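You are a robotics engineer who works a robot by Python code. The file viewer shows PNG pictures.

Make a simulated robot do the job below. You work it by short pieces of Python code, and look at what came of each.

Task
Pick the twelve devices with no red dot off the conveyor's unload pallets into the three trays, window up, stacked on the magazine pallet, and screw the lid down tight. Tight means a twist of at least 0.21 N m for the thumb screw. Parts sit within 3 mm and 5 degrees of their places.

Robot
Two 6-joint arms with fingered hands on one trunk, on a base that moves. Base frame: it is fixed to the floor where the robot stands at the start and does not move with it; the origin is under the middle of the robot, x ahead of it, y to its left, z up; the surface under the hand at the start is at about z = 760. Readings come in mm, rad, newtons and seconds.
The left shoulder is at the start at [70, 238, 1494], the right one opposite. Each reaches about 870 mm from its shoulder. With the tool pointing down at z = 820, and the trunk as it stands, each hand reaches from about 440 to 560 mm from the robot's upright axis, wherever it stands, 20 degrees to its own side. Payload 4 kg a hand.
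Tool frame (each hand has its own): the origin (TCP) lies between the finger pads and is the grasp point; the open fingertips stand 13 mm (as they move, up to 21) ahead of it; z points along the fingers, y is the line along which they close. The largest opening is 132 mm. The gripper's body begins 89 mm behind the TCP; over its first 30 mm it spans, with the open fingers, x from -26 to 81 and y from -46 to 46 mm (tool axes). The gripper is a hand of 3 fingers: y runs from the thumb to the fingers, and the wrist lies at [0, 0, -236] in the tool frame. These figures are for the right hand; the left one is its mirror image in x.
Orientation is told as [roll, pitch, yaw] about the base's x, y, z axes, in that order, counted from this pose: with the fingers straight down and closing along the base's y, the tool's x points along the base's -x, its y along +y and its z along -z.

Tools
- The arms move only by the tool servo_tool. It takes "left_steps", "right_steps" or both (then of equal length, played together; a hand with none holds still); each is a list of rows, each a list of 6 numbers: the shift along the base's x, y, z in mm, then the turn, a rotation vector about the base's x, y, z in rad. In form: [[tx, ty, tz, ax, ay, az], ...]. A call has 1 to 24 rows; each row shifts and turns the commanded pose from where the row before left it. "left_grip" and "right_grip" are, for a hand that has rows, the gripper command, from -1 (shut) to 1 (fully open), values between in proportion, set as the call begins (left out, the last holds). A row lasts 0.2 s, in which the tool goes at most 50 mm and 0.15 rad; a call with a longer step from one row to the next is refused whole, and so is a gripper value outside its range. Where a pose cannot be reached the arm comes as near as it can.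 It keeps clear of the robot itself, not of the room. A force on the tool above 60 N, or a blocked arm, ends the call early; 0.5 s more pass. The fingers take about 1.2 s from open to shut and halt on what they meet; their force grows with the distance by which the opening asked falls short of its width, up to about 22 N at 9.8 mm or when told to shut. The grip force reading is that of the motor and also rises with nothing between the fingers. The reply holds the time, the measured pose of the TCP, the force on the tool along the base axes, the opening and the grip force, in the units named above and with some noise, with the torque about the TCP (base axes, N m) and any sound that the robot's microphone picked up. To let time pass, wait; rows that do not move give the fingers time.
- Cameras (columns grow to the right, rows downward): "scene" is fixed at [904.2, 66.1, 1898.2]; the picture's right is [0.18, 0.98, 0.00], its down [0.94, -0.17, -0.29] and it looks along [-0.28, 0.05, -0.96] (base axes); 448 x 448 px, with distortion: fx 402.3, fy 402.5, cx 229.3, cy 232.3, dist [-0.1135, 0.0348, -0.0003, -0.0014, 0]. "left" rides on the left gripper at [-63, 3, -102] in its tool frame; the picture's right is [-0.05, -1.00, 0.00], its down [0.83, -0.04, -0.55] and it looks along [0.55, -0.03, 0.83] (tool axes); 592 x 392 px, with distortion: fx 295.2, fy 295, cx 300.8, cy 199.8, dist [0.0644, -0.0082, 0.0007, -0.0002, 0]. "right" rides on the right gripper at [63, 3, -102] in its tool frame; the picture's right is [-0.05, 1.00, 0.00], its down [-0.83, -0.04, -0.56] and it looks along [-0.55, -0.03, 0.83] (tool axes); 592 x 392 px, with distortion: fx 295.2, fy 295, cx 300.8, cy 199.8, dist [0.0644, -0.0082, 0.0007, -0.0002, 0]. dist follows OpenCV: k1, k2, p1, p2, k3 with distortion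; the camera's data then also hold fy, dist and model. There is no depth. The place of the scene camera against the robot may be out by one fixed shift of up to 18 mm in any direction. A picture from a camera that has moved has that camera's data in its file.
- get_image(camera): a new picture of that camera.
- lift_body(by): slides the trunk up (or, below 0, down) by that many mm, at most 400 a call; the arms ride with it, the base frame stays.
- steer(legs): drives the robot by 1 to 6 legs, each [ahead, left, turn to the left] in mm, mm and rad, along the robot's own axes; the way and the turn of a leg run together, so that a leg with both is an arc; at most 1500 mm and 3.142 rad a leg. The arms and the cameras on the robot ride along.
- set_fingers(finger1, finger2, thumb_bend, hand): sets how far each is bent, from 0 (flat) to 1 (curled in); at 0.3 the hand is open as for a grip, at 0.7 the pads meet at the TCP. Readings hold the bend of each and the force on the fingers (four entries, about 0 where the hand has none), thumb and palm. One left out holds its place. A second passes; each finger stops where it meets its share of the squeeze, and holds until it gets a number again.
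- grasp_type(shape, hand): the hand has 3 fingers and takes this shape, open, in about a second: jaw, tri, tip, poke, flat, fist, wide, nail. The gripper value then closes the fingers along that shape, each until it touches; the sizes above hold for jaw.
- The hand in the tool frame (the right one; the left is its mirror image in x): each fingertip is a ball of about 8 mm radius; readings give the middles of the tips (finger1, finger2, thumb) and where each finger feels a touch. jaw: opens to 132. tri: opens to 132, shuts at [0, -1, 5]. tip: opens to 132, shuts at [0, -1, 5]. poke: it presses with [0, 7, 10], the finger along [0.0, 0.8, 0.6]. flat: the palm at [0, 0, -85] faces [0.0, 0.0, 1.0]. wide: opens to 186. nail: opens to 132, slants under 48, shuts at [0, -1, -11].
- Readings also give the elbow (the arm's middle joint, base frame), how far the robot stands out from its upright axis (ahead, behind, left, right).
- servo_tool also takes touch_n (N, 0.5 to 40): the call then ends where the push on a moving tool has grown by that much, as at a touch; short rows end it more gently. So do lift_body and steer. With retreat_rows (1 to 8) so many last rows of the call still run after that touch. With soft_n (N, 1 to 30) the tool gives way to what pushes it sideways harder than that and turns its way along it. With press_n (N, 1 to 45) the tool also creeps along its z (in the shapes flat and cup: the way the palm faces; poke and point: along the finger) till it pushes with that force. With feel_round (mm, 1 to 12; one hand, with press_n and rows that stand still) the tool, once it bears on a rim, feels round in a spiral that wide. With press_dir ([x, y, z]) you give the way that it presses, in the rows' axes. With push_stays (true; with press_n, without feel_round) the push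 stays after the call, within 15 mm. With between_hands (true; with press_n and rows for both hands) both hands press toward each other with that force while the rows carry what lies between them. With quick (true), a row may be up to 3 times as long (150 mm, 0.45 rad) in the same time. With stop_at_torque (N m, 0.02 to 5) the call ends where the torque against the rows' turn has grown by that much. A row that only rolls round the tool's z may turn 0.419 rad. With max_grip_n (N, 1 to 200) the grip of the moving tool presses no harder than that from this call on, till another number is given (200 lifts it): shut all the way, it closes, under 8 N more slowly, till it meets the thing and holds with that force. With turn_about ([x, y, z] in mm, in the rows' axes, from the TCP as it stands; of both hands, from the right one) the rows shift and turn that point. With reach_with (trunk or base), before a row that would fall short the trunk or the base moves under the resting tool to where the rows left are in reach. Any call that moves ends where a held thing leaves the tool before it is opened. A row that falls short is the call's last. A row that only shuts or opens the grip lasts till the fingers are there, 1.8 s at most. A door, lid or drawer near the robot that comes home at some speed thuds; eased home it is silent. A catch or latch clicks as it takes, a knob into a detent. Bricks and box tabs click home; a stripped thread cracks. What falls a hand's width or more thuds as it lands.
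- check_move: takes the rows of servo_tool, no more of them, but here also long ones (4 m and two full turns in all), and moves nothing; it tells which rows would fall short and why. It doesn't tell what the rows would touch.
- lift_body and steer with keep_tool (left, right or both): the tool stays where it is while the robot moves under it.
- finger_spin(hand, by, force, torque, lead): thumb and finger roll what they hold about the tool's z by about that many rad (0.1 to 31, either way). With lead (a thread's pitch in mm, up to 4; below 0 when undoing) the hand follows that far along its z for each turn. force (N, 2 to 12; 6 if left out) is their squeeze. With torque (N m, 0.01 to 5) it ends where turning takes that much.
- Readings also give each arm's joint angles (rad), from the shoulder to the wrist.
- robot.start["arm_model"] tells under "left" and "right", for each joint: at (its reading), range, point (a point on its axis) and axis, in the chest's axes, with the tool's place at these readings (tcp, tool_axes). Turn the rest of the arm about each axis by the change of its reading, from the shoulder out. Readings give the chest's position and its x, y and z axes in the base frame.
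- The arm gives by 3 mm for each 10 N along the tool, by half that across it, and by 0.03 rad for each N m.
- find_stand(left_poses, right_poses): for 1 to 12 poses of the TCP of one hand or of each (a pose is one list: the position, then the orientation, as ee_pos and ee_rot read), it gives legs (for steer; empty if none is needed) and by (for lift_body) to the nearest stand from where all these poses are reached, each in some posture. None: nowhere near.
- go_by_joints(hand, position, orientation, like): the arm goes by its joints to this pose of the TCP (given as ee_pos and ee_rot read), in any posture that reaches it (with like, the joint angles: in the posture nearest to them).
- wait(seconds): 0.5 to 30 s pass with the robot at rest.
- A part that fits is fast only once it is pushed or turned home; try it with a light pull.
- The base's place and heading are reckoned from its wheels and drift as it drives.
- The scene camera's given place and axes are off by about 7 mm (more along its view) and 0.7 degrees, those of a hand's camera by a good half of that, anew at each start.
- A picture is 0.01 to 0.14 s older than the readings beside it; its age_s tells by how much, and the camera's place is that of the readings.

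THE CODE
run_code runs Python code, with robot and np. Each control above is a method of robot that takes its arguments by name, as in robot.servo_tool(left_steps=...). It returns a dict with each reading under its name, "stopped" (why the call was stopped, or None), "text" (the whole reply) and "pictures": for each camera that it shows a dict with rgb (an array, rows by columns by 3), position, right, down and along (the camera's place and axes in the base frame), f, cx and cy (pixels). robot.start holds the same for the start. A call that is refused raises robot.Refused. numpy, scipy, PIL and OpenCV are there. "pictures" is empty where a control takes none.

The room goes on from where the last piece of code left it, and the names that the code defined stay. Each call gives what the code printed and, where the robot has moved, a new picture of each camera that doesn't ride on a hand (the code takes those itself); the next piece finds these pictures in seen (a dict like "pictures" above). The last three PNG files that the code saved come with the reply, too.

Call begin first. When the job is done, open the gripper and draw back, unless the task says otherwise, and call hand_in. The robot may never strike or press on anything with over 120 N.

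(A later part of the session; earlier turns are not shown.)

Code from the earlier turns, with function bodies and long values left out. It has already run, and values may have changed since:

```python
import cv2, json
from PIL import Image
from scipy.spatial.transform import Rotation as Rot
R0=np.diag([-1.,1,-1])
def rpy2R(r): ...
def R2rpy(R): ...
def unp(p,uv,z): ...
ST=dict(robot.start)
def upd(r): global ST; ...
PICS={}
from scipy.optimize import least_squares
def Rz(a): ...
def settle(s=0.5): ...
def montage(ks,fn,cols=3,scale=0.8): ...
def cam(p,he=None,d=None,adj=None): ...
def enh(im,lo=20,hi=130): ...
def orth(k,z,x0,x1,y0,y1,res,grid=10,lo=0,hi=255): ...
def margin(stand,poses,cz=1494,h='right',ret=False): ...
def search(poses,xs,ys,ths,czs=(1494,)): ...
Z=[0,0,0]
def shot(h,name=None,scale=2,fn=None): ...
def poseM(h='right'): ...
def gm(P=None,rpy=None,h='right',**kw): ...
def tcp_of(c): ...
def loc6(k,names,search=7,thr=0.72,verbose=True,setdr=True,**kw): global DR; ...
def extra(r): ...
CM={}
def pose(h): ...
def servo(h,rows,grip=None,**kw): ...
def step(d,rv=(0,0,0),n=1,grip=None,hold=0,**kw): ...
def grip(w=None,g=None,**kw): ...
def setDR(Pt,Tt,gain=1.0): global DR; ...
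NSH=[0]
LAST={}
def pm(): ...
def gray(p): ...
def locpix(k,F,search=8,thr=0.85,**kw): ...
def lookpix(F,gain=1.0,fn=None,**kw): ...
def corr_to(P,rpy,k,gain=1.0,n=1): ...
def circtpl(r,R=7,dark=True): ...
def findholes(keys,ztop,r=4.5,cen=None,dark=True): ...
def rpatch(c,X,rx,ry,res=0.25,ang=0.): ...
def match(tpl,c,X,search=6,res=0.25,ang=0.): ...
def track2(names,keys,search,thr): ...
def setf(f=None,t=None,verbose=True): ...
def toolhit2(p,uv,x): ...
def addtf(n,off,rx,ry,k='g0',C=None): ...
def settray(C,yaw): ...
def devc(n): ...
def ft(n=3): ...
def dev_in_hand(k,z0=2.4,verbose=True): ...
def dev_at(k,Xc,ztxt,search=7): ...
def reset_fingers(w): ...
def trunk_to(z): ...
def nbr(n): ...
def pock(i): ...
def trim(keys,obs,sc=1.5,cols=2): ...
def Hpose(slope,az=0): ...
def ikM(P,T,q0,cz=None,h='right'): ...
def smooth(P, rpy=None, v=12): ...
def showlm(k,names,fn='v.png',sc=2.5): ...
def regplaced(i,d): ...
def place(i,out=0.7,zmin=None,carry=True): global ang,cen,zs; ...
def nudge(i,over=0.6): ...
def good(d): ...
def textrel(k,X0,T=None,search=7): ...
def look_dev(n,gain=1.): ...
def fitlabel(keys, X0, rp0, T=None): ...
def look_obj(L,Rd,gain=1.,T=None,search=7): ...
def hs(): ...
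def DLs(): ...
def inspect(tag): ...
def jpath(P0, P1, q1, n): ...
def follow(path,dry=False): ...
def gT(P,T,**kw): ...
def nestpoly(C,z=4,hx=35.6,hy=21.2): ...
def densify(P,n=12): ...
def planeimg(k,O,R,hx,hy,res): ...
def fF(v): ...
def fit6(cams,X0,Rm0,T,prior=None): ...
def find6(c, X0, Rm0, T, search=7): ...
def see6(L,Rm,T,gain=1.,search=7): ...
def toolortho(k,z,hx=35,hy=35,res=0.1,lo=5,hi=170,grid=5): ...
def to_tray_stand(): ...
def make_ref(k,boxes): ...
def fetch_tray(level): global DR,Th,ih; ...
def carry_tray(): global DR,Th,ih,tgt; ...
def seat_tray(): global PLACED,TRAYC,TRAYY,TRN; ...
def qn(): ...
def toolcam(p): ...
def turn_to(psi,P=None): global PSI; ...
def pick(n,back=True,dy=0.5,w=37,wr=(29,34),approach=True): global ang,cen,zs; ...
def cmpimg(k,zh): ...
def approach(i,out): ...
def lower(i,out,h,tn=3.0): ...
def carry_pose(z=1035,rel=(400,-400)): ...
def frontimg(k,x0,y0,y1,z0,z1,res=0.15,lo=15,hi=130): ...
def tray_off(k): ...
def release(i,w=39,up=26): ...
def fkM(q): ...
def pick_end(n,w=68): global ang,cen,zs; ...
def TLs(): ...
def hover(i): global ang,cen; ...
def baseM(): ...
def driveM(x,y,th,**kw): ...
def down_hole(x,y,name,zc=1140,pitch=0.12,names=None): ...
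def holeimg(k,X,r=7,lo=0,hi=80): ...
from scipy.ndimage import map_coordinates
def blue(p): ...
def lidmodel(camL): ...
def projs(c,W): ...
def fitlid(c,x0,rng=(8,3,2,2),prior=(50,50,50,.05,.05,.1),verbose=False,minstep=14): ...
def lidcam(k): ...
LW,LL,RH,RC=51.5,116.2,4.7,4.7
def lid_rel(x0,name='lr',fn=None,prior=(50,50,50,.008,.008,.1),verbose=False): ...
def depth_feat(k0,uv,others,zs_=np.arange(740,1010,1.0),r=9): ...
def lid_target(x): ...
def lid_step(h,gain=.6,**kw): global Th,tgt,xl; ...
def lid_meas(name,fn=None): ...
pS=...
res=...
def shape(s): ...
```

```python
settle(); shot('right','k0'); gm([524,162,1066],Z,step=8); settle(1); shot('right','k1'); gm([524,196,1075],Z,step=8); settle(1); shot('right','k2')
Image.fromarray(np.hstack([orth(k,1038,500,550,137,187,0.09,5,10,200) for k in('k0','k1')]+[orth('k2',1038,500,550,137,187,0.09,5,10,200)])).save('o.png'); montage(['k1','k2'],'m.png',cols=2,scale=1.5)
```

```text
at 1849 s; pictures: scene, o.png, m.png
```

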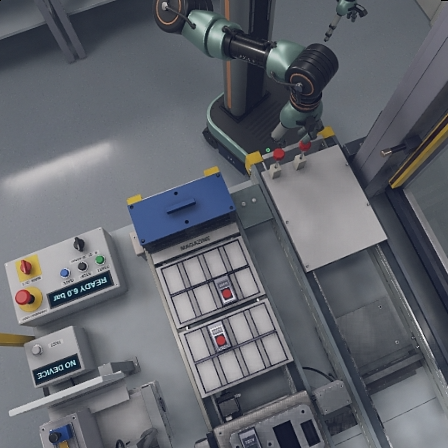

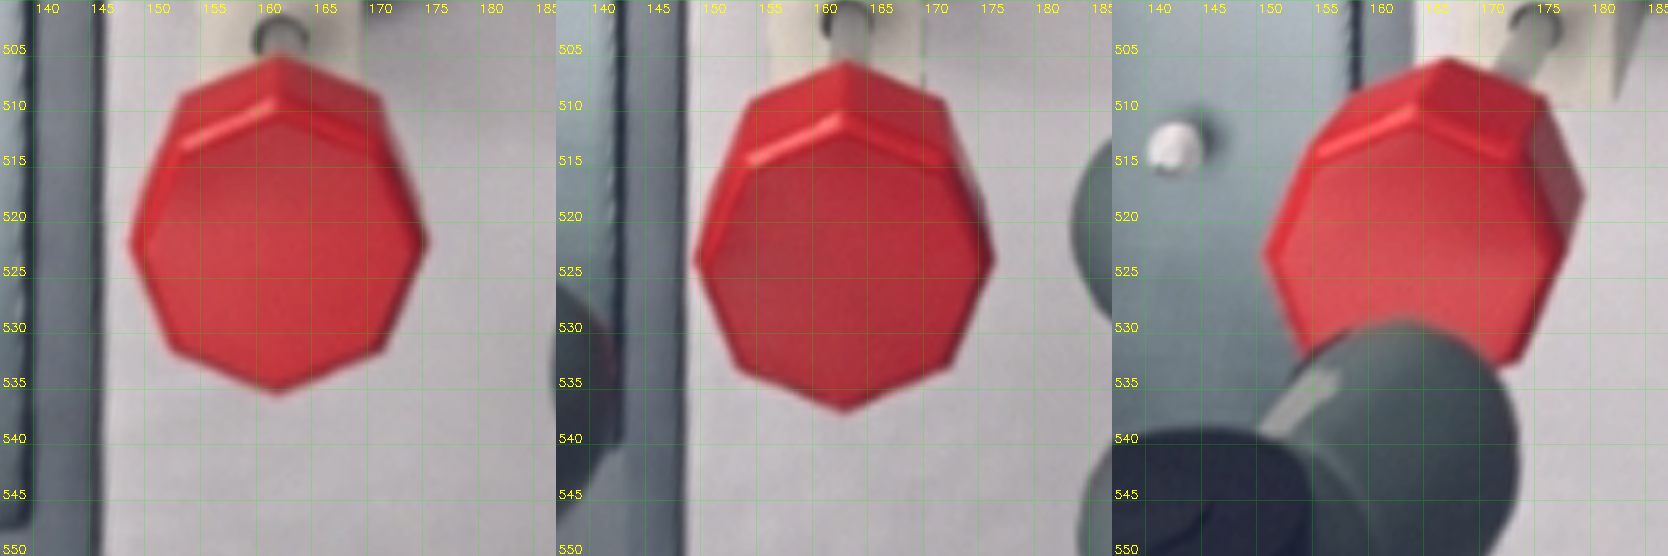

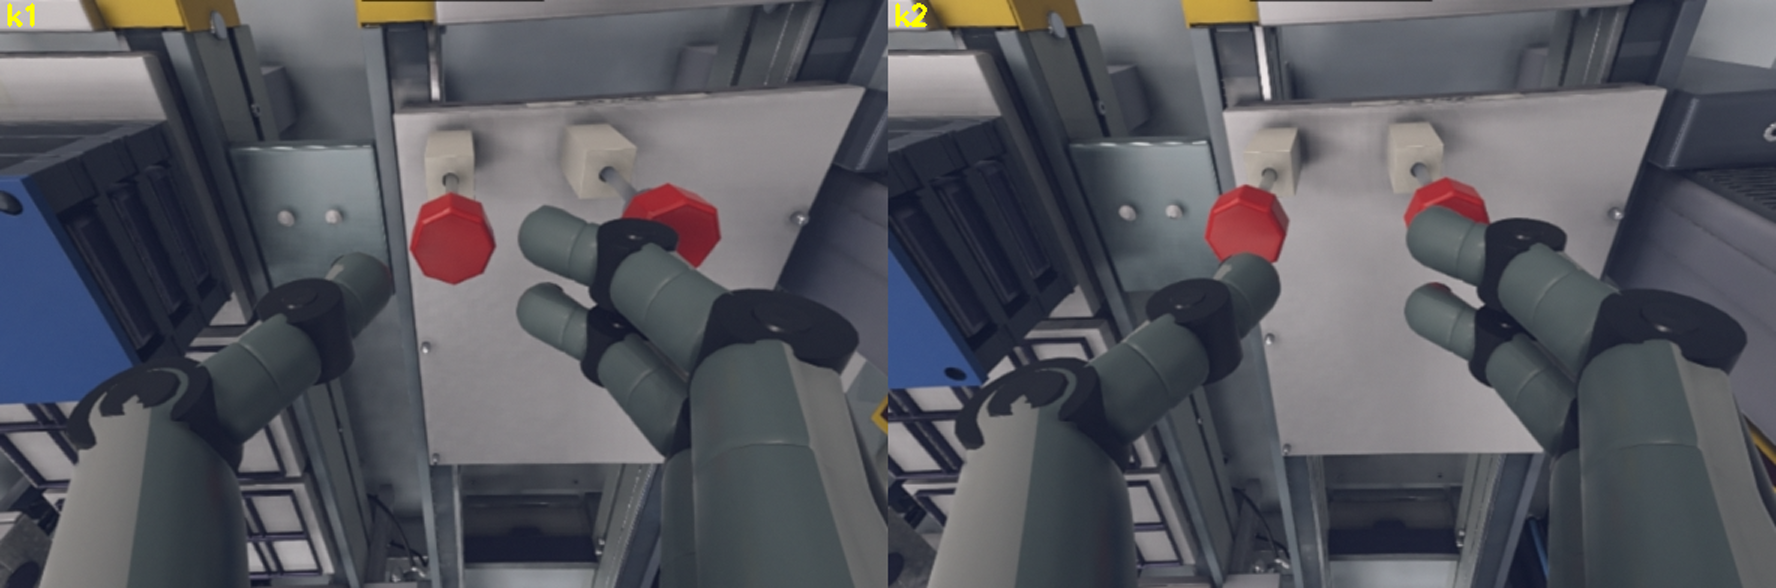

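```python
from scipy.spatial import ConvexHull
RK=13.6
def knobpts(x,tilt=(0,0)):
    a=x[3]+np.arange(8)*np.pi/4; u=np.c_[np.cos(a),np.sin(a),0*a]
    P=np.vstack([u*(RK-1.1),u*RK+[0,0,-1.0],u*RK+[0,0,-15],u*(RK-1.1)+[0,0,-16]])
    return x[:3]+P@Rot.from_rotvec([tilt[0],tilt[1],0]).as_matrix().T
def fitknob(c,x0,rng=(10,4,2,2),prior=(20,20,20,1),draw=None):
    im=c['rgb'].astype('f4'); Rr=cv2.GaussianBlur(im[...,0]-im[...,1],(0,0),.5); x=np.array(x0,float); x0=x.copy()
    for R_ in rng:
        uv=projs(c,knobpts(x)); h=ConvexHull(uv).vertices; I0=[];I1=[];tt=[]
        for i,j in zip(h,np.roll(h,-1)):
            L=np.linalg.norm(uv[j]-uv[i])
            if L>5:
                for t in np.linspace(2/L,1-2/L,max(2,int(L/2))): I0.append(i);I1.append(j);tt.append(t)
        I0,I1,tt=np.array(I0),np.array(I1),np.array(tt)[:,None]; pt=lambda uv:uv[I0]*(1-tt)+uv[I1]*tt
        p=pt(uv); t=uv[I1]-uv[I0]; t/=np.linalg.norm(t,axis=1)[:,None]; n=np.c_[t[:,1],-t[:,0]]; n*=np.sign(((p-uv.mean(0))*n).sum(1))[:,None]
        s=np.arange(-R_-2,R_+2.01,.25); S_=p[:,None]+n[:,None]*s[None,:,None]; prof=map_coordinates(Rr,[S_[...,1],S_[...,0]],order=1)
        g=prof[:,:-8]-prof[:,8:]; j=g.argmax(1); gm_=g.max(1)
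        w=np.clip(g-0.6*gm_[:,None],0,None)*(np.abs(np.arange(g.shape[1])[None]-j[:,None])<8); d=(w*s[4:-4]).sum(1)/np.maximum(w.sum(1),1e-6)
        ok=(gm_>22)&(j>0)&(j<g.shape[1]-1)&(prof[np.arange(len(j)),np.minimum(j+10,len(s)-1)]<30); Q=p+n*d[:,None]
        f=lambda x:np.r_[((pt(projs(c,knobpts(x)))-Q)*n).sum(1)[ok]/0.3,(x-x0)/np.array(prior)]
        r=least_squares(f,x,loss='cauchy' if R_<5 else 'soft_l1',x_scale=[1,1,1,.05]); x=r.x
    e=r.fun[:-4]*.3; LAST.update(n='%d/%d/%d'%((np.abs(e)<.6).sum(),len(e),len(ok)),med=round(float(np.median(np.abs(e))),2))
    if draw:
        big_=cv2.resize(c['rgb'],None,fx=2.5,fy=2.5,interpolation=cv2.INTER_CUBIC); uv=projs(c,knobpts(x)); cv2.polylines(big_,[((uv[ConvexHull(uv).vertices]+.5)*2.5*16).astype('i4')],True,(255,255,0),1,cv2.LINE_AA,4); Image.fromarray(big_).save(draw)
    return x
for k in ['k0','k1']:
    x=fitknob(cam(k),[523,162.5,1038,0]); print(k,np.round(x,2),LAST['n'],LAST['med'])
def knob_rel(x0,fn=None,**kw):
    settle(); NSH[0]+=1; k='v%d'%NSH[0]; shot('right',k); x=fitknob(toolcam(PICS[k]),x0,draw=fn,**kw); print('  knob in hand frame',np.round(x,2),LAST['n'],LAST['med']); return x
grip(40); PSI=-np.pi/8; HZ=[0,0,PSI]; gm([523.5,161.5,1064],HZ,step=10); xk=knob_rel([0,1,-26,0],fn='v.png')
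```

```text
k0 [ 523.64  161.58 1035.28   -0.  ] 64/71/72 0.1
k1 [ 525.04  162.55 1036.35    0.  ] 78/82/88 0.09
  knob in hand frame [  4.7    1.76 -28.58   0.  ] 76/77/87 0.12
at 1851 s; pictures: scene, v.png
```

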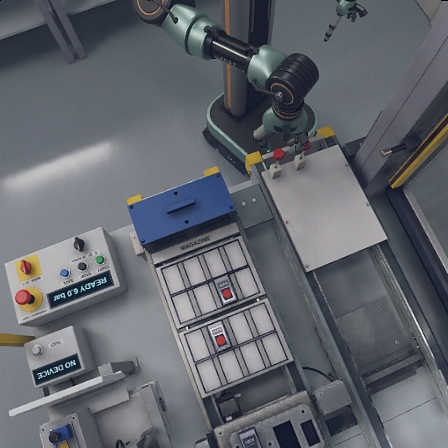

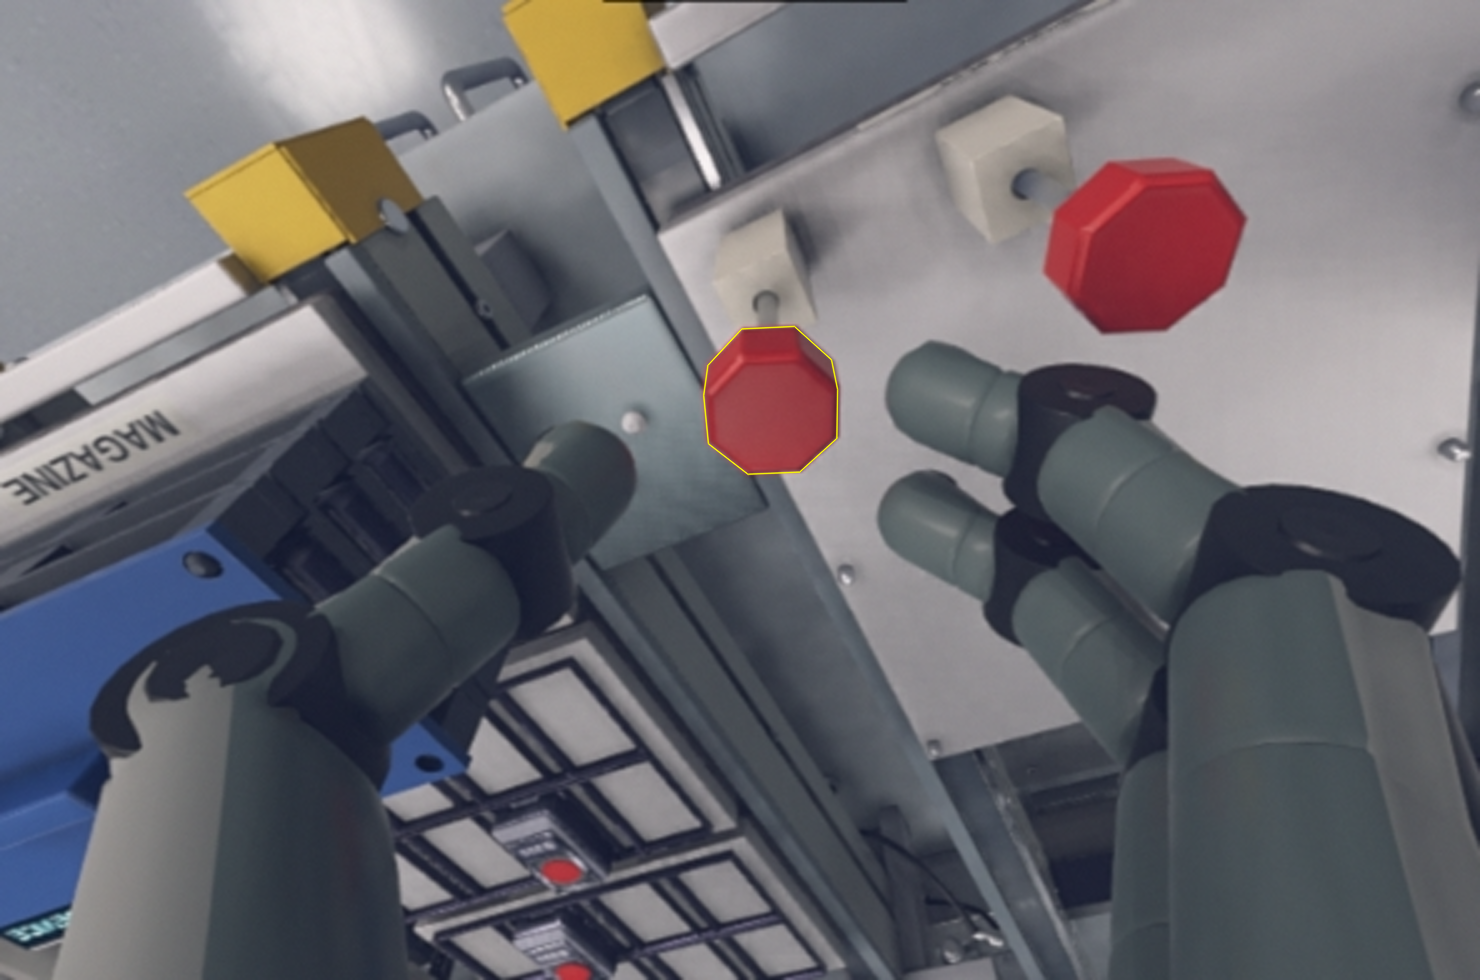

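```python
RK=13.45; xk=knob_rel(xk)
def kdes(z): return Rz(PSI)@np.array([0,2.3,z])
step(xk[:3]-kdes(-14),n=3); xk=knob_rel(np.r_[kdes(-14),xk[3]])
step((xk[:3]-kdes(-4))*[.8,.8,1],n=3,touch_n=3); xk=knob_rel(np.r_[kdes(-4),xk[3]])
step((xk[:3]-kdes(3))*[.7,.7,1],n=3,touch_n=3); xk=knob_rel(np.r_[kdes(3),xk[3]],fn='v.png'); pm(); print(kdes(3))
```

```text
knob in hand frame [  4.08   2.02 -27.44   0.  ] 75/76/87 0.14
  knob in hand frame [  0.21   1.64 -13.09  -0.  ] 82/83/96 0.1
  knob in hand frame [ 0.82  1.14 -3.54 -0.  ] 87/87/104 0.12
  knob in hand frame [ 1.01  1.44  3.23 -0.  ] 89/89/106 0.15
read [ 523.4  160.9 1034.2] [-0.002 -0.001 -0.391] F [-0.2, -0.2, 0.2] T [0.0, 0.01, 0.03] w 39.8 g 0.0 ff [0.0, 0.1, 0.0, 0.0, 0.0, 0.0] stop None
[0.88017189 2.12492292 3.        ]
at 1856 s; pictures: scene, v.png
```

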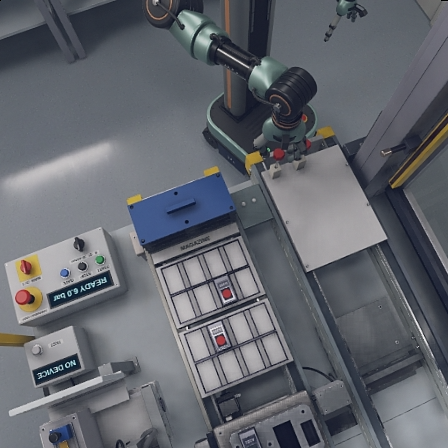

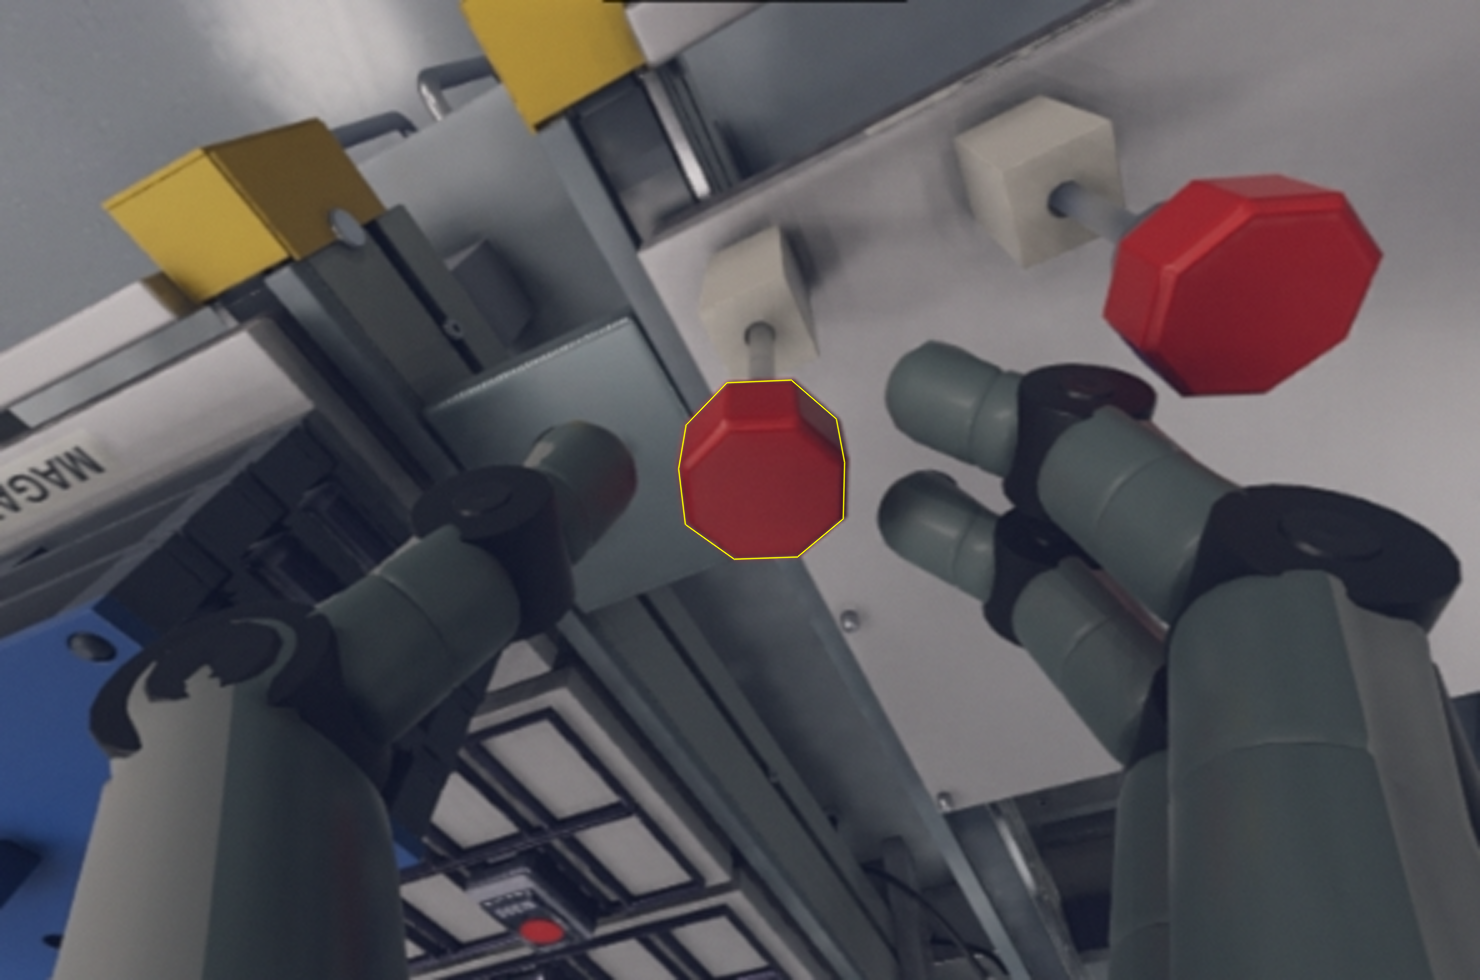

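```python
step([0,-0.4,-0.8],n=2); grip(30); settle(); print(qn(),hs())
r=upd(robot.finger_spin(hand='right',by=1.57,force=5)); CM.clear(); extra(r); print(r['stopped'],qn(),hs(),r['time_s']); xk=knob_rel(xk,fn='v.png')
```

```text
[-0.005  0.784  0.     1.695  0.785 -1.655 -0.693] (29.3, [0.0, 0.2, 0.0], [[11.8, 22.3, 4.7], [-12.8, 23.2, 5.4], [-0.3, -23.9, 3.9]])
  >> fingers rolled: 1.571
  >> strokes: 2
None [-0.009  0.787  0.     1.696  0.787 -1.649  0.881] (24.9, [0.1, 0.0, 0.0], [[11.9, 20.4, 5.5], [-12.4, 22.2, 5.9], [-0.4, -22.3, 5.2]]) 1867.1
  knob in hand frame [-1.81  2.68  3.14  0.  ] 51/52/110 0.09
at 1868 s; pictures: scene, v.png
```

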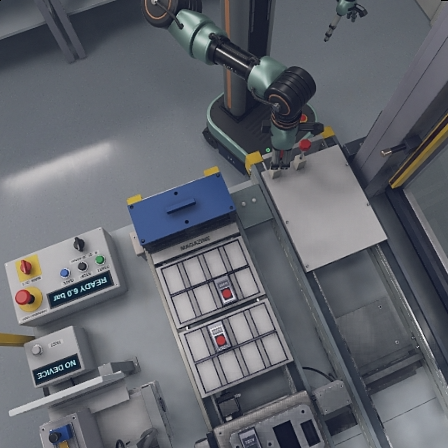

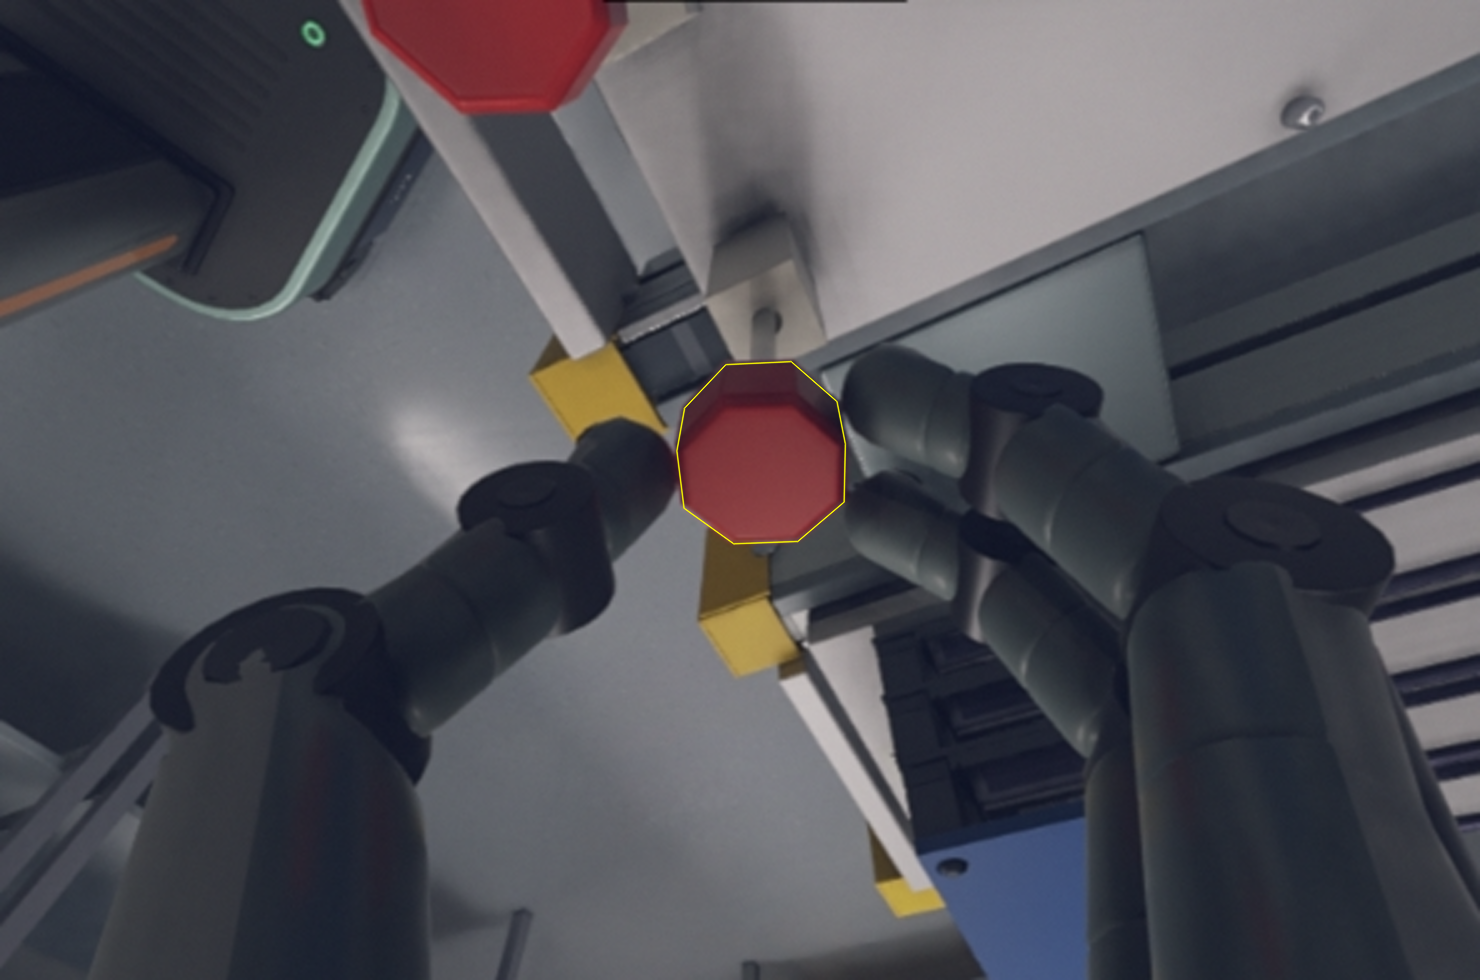

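```python
KO=np.array([0,2.3,0])
def spin_rows(da,dz=0.,rate=0.14,off=None):
    # rows that turn the hand by da (about up) round the knob's axis
    off=KO if off is None else off
    P0,T0=pose('right'); r0=T0@R0.T@off; n=int(np.ceil(abs(da)/rate)); rows=[]
    for i in range(n):
        d=Rz(da*i/n)@r0-Rz(da*(i+1)/n)@r0; rows.append(np.r_[d[0],d[1],dz/n,0,0,da/n])
    return rows
grip(36); settle(); servo('right',spin_rows(np.pi/2)); gm(poseM()[0],HZ); xk=knob_rel(np.r_[kdes(3),0])
for j in range(2):
    e=xk[:3]-kdes(4)
    if np.abs(e).max()>0.6: step(e*.8,n=2); xk=knob_rel(np.r_[kdes(4),xk[3]])
grip(g=-1,max_grip_n=200); settle(1.5); pm(); print(hs(),ST['right_touch'],ST['right_mean force']); xk=knob_rel(xk)
step([0,0,10],n=4,touch_n=4); xk=knob_rel(xk,fn='v.png'); pm(); print(ST['right_mean force'])
```

```text
knob in hand frame [1.64 6.12 2.83 0.01] 85/90/107 0.1
  knob in hand frame [1.62 3.97 3.89 0.01] 87/91/107 0.14
  knob in hand frame [0.39 2.   4.19 0.01] 89/93/110 0.12
read [ 525.7  162.2 1033.3] [ 0.006  0.    -0.394] F [-0.8, -2.1, -0.3] T [-0.02, -0.01, 0.0] w 16.0 g 22.3 ff [9.9, 9.4, 0.0, 0.0, 20.9, 0.0] stop None
(16.0, [9.9, 9.4, 20.9], [[11.9, 17.1, 5.0], [-11.7, 15.5, 4.9], [0.4, -17.0, 3.5]]) [[7.7, 13.3, 4.7], [-7.9, 12.3, 4.1], [0.3, -11.1, 4.3]] [0.07, -0.95, -0.08]
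  knob in hand frame [ 0.94  2.69  5.19 -0.  ] 83/91/112 0.12
  knob in hand frame [0.99 2.86 5.27 0.  ] 84/92/112 0.11
read [ 525.4  161.6 1044.1] [ 0.006 -0.002 -0.394] F [-0.3, 0.3, -1.3] T [0.05, 0.0, -0.02] w 16.0 g 22.4 ff [10.3, 10.0, 0.0, 0.0, 20.3, 0.0] stop None
[0.35, 0.06, -0.45]
at 1880 s; pictures: scene, v.png
```

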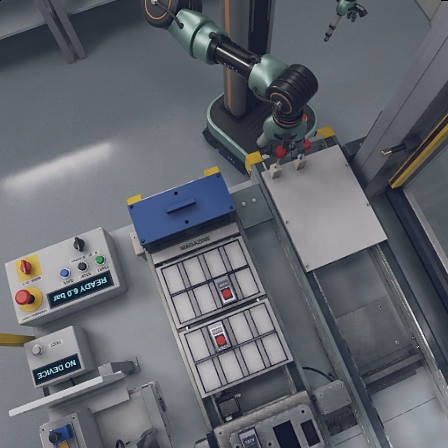

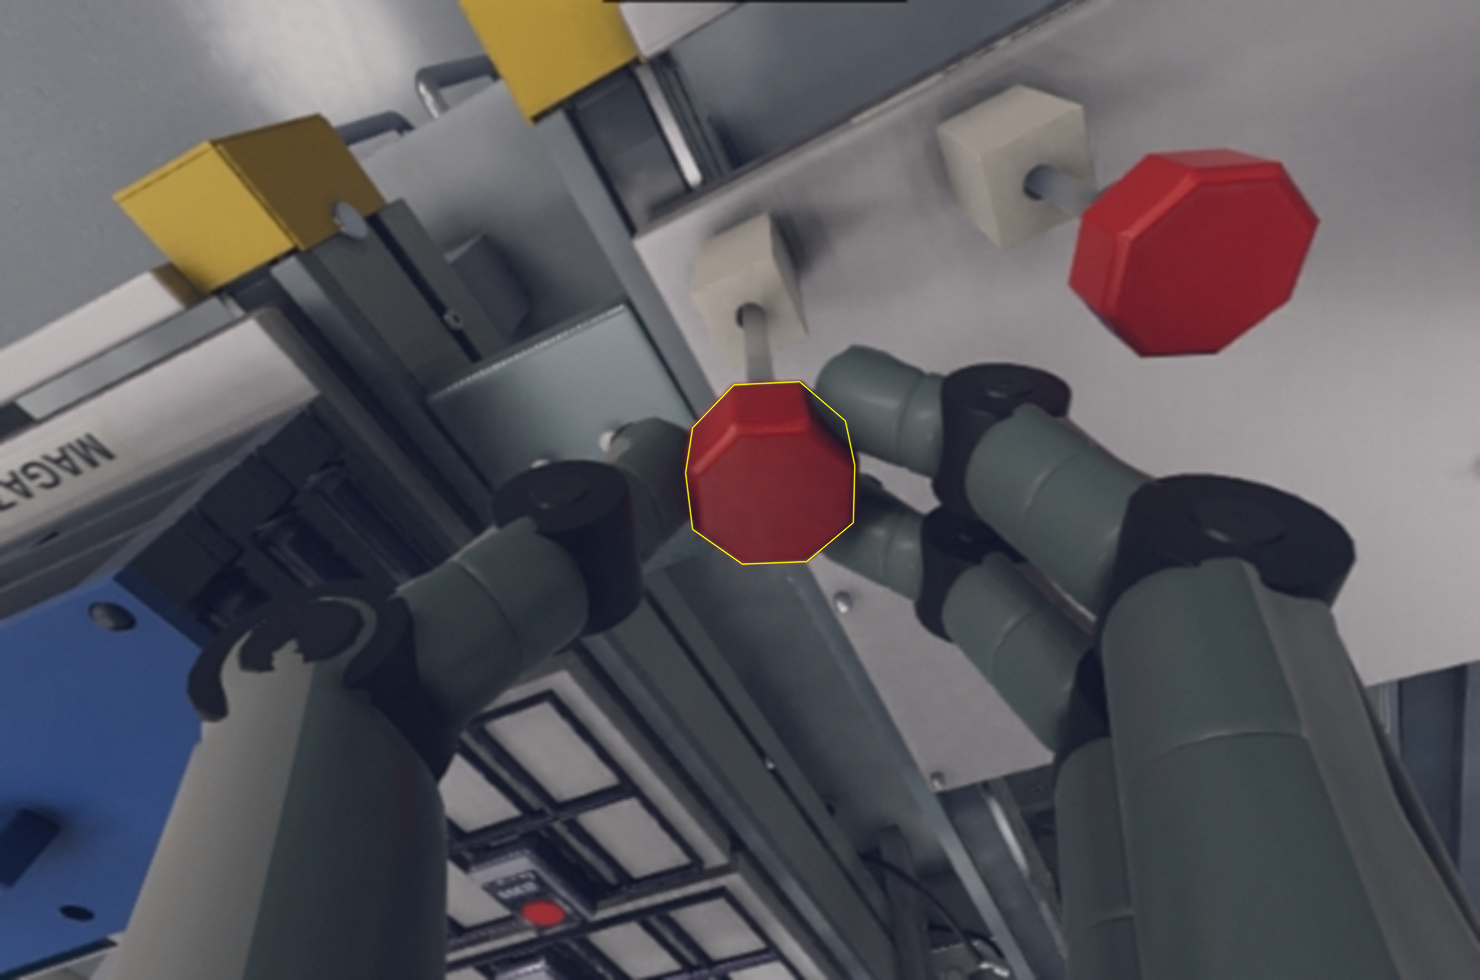

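```python
step([0,0,20],n=5,touch_n=4); print(ST['right_mean force'] if 'right_mean force' in ST else None); step([0,0,24],n=6,touch_n=4); xk=knob_rel(xk); pm()
k='v%d'%NSH[0]; im=PICS[k]['rgb'][60:240,230:390]; Image.fromarray(enh(im,20,200)).resize((960,1080),Image.BICUBIC).save('o.png')
shot('right','sc0',fn='v.png')
```

```text
[0.35, 0.06, -0.45]
  knob in hand frame [0.88 2.94 5.48 0.01] 86/93/112 0.13
read [ 526.2  161.8 1087.8] [ 0.006 -0.002 -0.394] F [0.3, -1.0, -0.7] T [0.01, 0.01, 0.04] w 16.0 g 21.6 ff [10.7, 10.3, 0.0, 0.0, 20.2, 0.1] stop None
at 1883 s; pictures: scene, o.png, v.png
```

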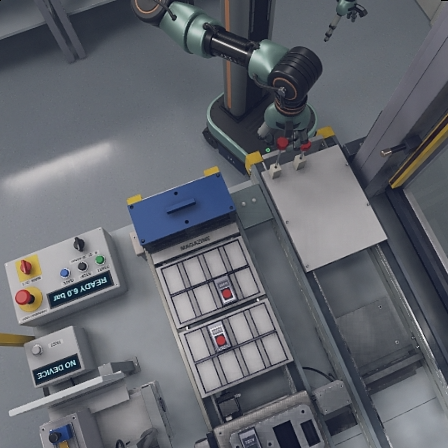

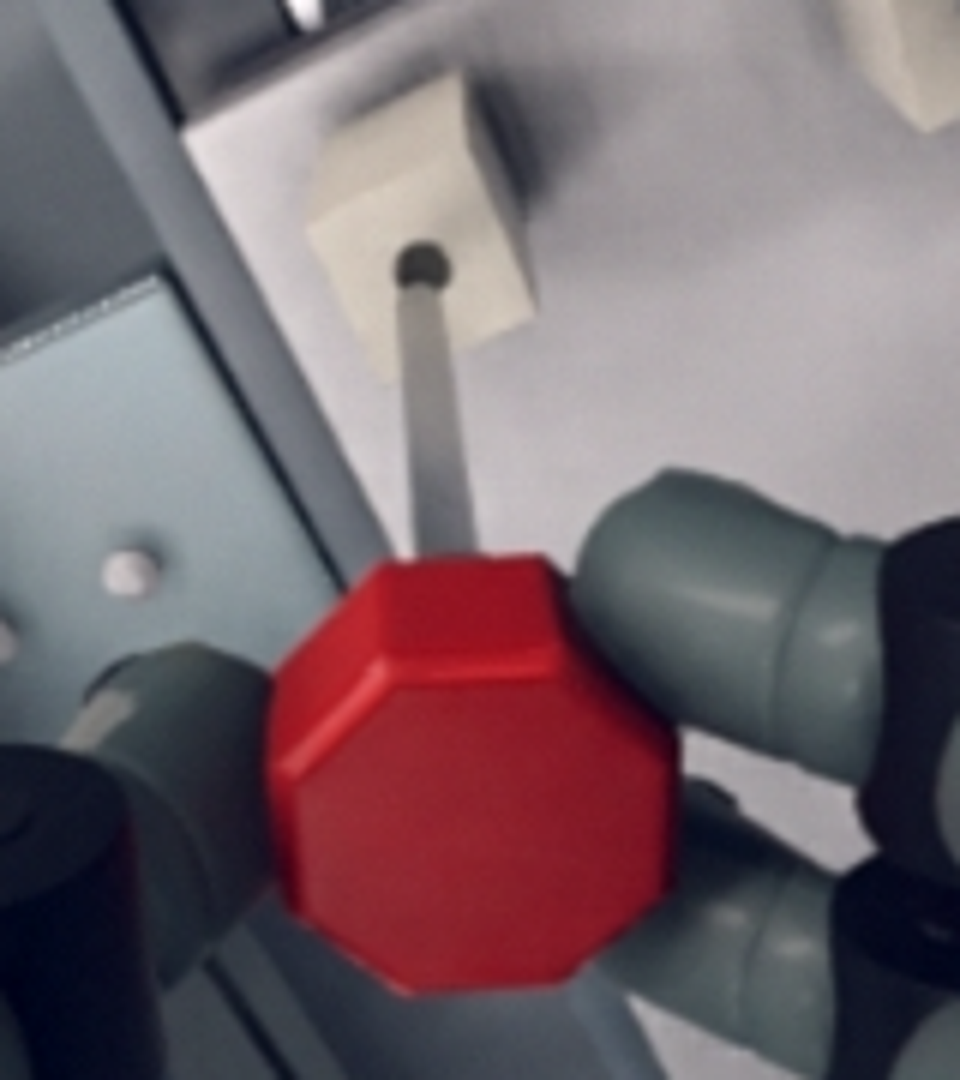

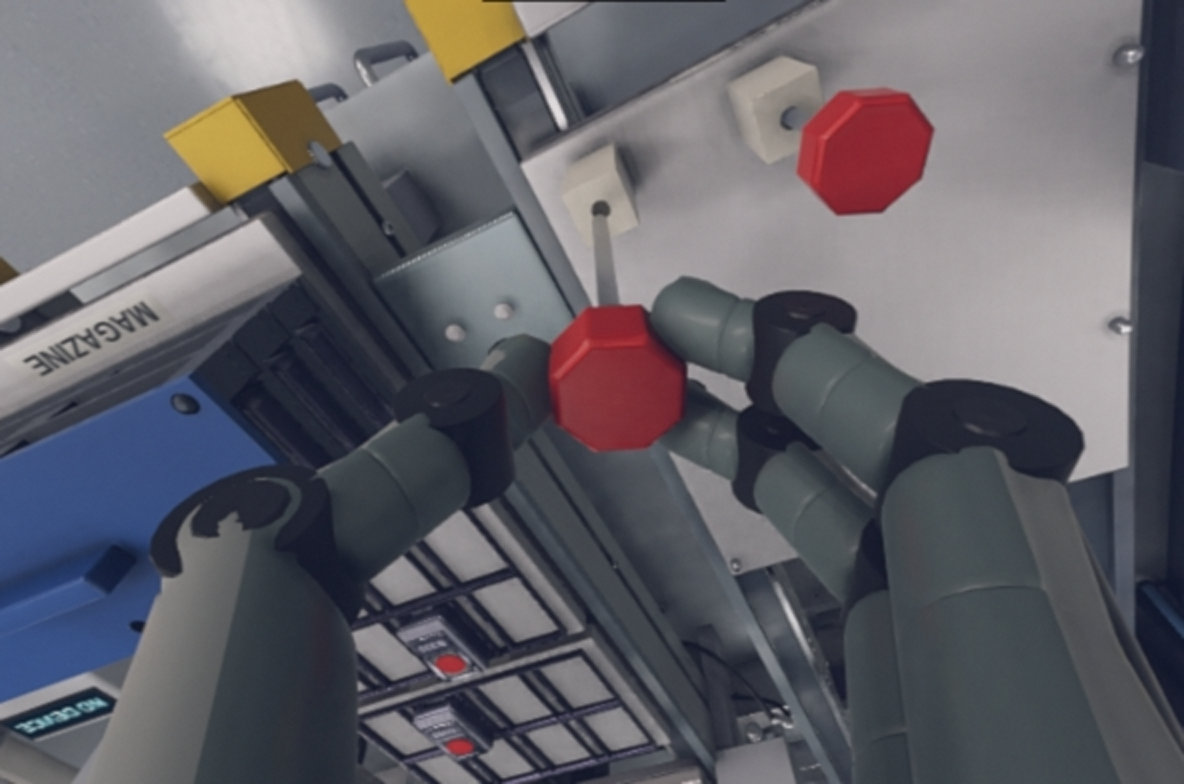

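```python
c=toolcam(PICS['sc0']); LS=115.7
def tip_from_px(c,uv,ztop): 
    X=unp(c,np.array(uv,float),ztop-LS); d=c['position']-X; d[2]=0; return X-2.3*d/np.linalg.norm(d)
tip=tip_from_px(c,(299.8,106.4),5.3); print('tip',tip,'tilt',(tip-xk[:3])[:2]/LS,' hole px on holder',unp(cam('sc0'),np.array([300.1,104.0]),968))
def lidmodel(camL):
    pts=[];nrm=[];tag=[]
    for y in np.arange(-110,111,3.):
        for s in(-1,1): pts.append([s*LW,y,0 if s*camL[0]<LW else -5]); nrm.append([s,0,0]); tag.append('x%+d'%s)
    for x in np.arange(-47,48,2.):
        for s in(-1,1): pts.append([x,s*LL,0 if s*camL[1]<LL else -5]); nrm.append([0,s,0]); tag.append('y%+d'%s)
    for nm,(cx,cy,r) in dict(hA=(-37.8,0,RH),hB=(37.8,0,RH),c1=(-43.85,-107.4,RC),c2=(43.85,-107.4,RC),c3=(-43.85,107.4,RC),c4=(43.85,107.4,RC)).items():
        a0=np.arctan2(camL[1]-cy,camL[0]-cx)
        for a in a0+np.linspace(-1.4,1.4,13): pts.append([cx+r*np.cos(a),cy+r*np.sin(a),0]); nrm.append([-np.cos(a),-np.sin(a),0]); tag.append(nm)
    return np.array(pts),np.array(nrm,float),np.array(tag)
LIDC=np.array([557.6,-92.5,1014.5])
def look_lid(gain=1.,name=None,fn=None,rng=(10,4,2,2),verbose=False):
    settle(); NSH[0]+=1; k=name or 'v%d'%NSH[0]; shot('right',k,fn=fn); c=cam(k)
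    x=fitlid(c,np.r_[LIDC,0,0,0],rng=rng,prior=(30,30,30,.003,.003,.02),verbose=verbose); Rl=Rot.from_euler('xyz',x[3:]).as_matrix()
    P,T=tcp_of(c); Pt=LIDC+Rl.T@(P-x[:3]); Tt=Rl.T@T; PICS[k]['tcp']=(Pt,Tt); cur=poseM()[0]; setDR(Pt,Tt,gain)
    print(k,'TCP',np.round(Pt,2),np.round(R2rpy(Tt),4),'off',np.round(Pt-cur,2),LAST['n'],LAST['med']); return k
smooth([530,160,1100],HZ,v=8); smooth([570,110,1136],HZ,v=10); smooth([593,-20,1136],HZ,v=10); smooth([593,-94,1136],HZ,v=10)
k=look_lid(fn='v.png',verbose=True); xk=fitknob(toolcam(PICS[k]),xk); print(xk,qn())
```

```text
tip [   0.64048416   -1.35798094 -110.4       ] tilt [-0.00207924 -0.03714863]  hole px on holder [524.78284512 161.14518846 968.        ]
    {'c1': (13, -0.91), 'c2': (13, -0.74), 'c4': (13, -0.2), 'hB': (13, -0.53), 'x+1': (71, -0.0), 'x-1': (20, -0.03), 'y+1': (12, 0.05), 'y-1': (48, 0.09)}
v316 TCP [ 593.64  -90.25 1136.  ] [ 0.0019 -0.0056 -0.384 ] off [0.64 3.75 0.  ] 170/203 0.14
[1.07186083 2.90647998 5.12123863 0.01201829] [ 0.185  1.222  0.     1.016  1.175 -1.546 -1.295]
at 1895 s; pictures: scene, v.png
```

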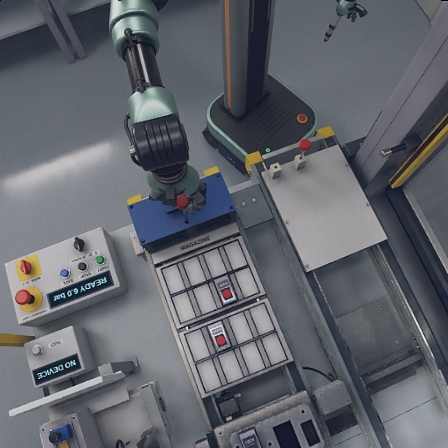

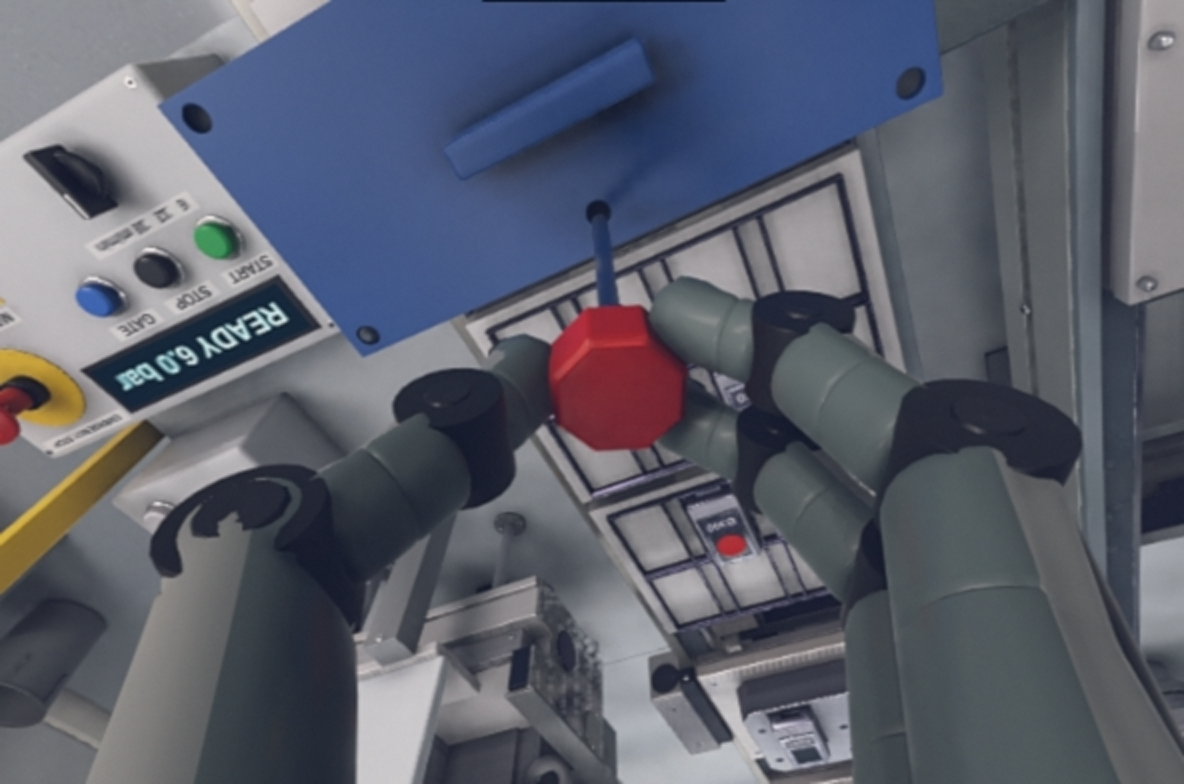

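```python
def screw_pose(tipw):
    # hand pose that stands the screw upright with its tip at tipw
    a=xk[:3]-tip; a/=np.linalg.norm(a); v=np.cross(a,[0,0,1]); Rm=Rot.from_rotvec(v/np.linalg.norm(v)*np.arcsin(np.linalg.norm(v))).as_matrix()
    return np.array(tipw)-Rm@tip,Rm@rpy2R([0,0,PSI])
def zoomtip(k,fn='o.png',cen=(300,108),r=22,lo=10,hi=130):
    im=enh(PICS[k]['rgb'][cen[1]-r:cen[1]+r,cen[0]-r:cen[0]+r],lo,hi); im=np.ascontiguousarray(cv2.resize(im,None,fx=20,fy=20,interpolation=cv2.INTER_CUBIC))
    for i in range(2*r):
        if (cen[0]-r+i)%5==0: cv2.line(im,(i*20+10,0),(i*20+10,15),(255,255,0)); cv2.putText(im,str(cen[0]-r+i),(i*20,30),0,.45,(255,255,0))
        if (cen[1]-r+i)%5==0: cv2.line(im,(0,i*20+10),(15,i*20+10),(255,255,0)); cv2.putText(im,str(cen[1]-r+i),(18,i*20+14),0,.45,(255,255,0))
    c=toolcam(PICS[k]); a=np.linspace(0,2*np.pi,40); uv=projs(c,tip+np.c_[2.5*np.cos(a),2.5*np.sin(a),0*a]); q=(uv-[cen[0]-r,cen[1]-r]+.5)*20
    for p in q[::2]: cv2.circle(im,(int(p[0]),int(p[1])),1,(255,0,0),-1)
    if fn: Image.fromarray(im).save(fn)
    return im
def tipw(k): Pt,Tt=PICS[k]['tcp']; return Pt+Tt@rpy2R([0,0,PSI]).T@tip
HB=LIDC+[37.8,0.3,0]; im0=zoomtip(k,None)
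P,T=screw_pose(HB+[0,0,8]); gT(P,T,step=3); k=look_lid(.7); print(np.round(tipw(k)-HB,2))
P,T=screw_pose(HB+[0,0,3]); gT(P,T,step=2,touch_n=2.5); k=look_lid(.5); print(np.round(tipw(k)-HB,2))
Image.fromarray(np.hstack([im0,zoomtip(k,None)])).save('o.png')
```

```text
v317 TCP [ 593.75  -94.24 1133.53] [ 0.036   0.0034 -0.3902] off [-0.6   0.68  0.66] 176/202 0.13
[0.16 0.43 8.67]
v318 TCP [ 595.09  -95.74 1128.76] [ 0.0397  0.0043 -0.3898] off [ 0.74 -0.83  0.89] 163/187 0.13
[ 1.56 -0.66  3.9 ]
at 1898 s; pictures: scene, o.png
```

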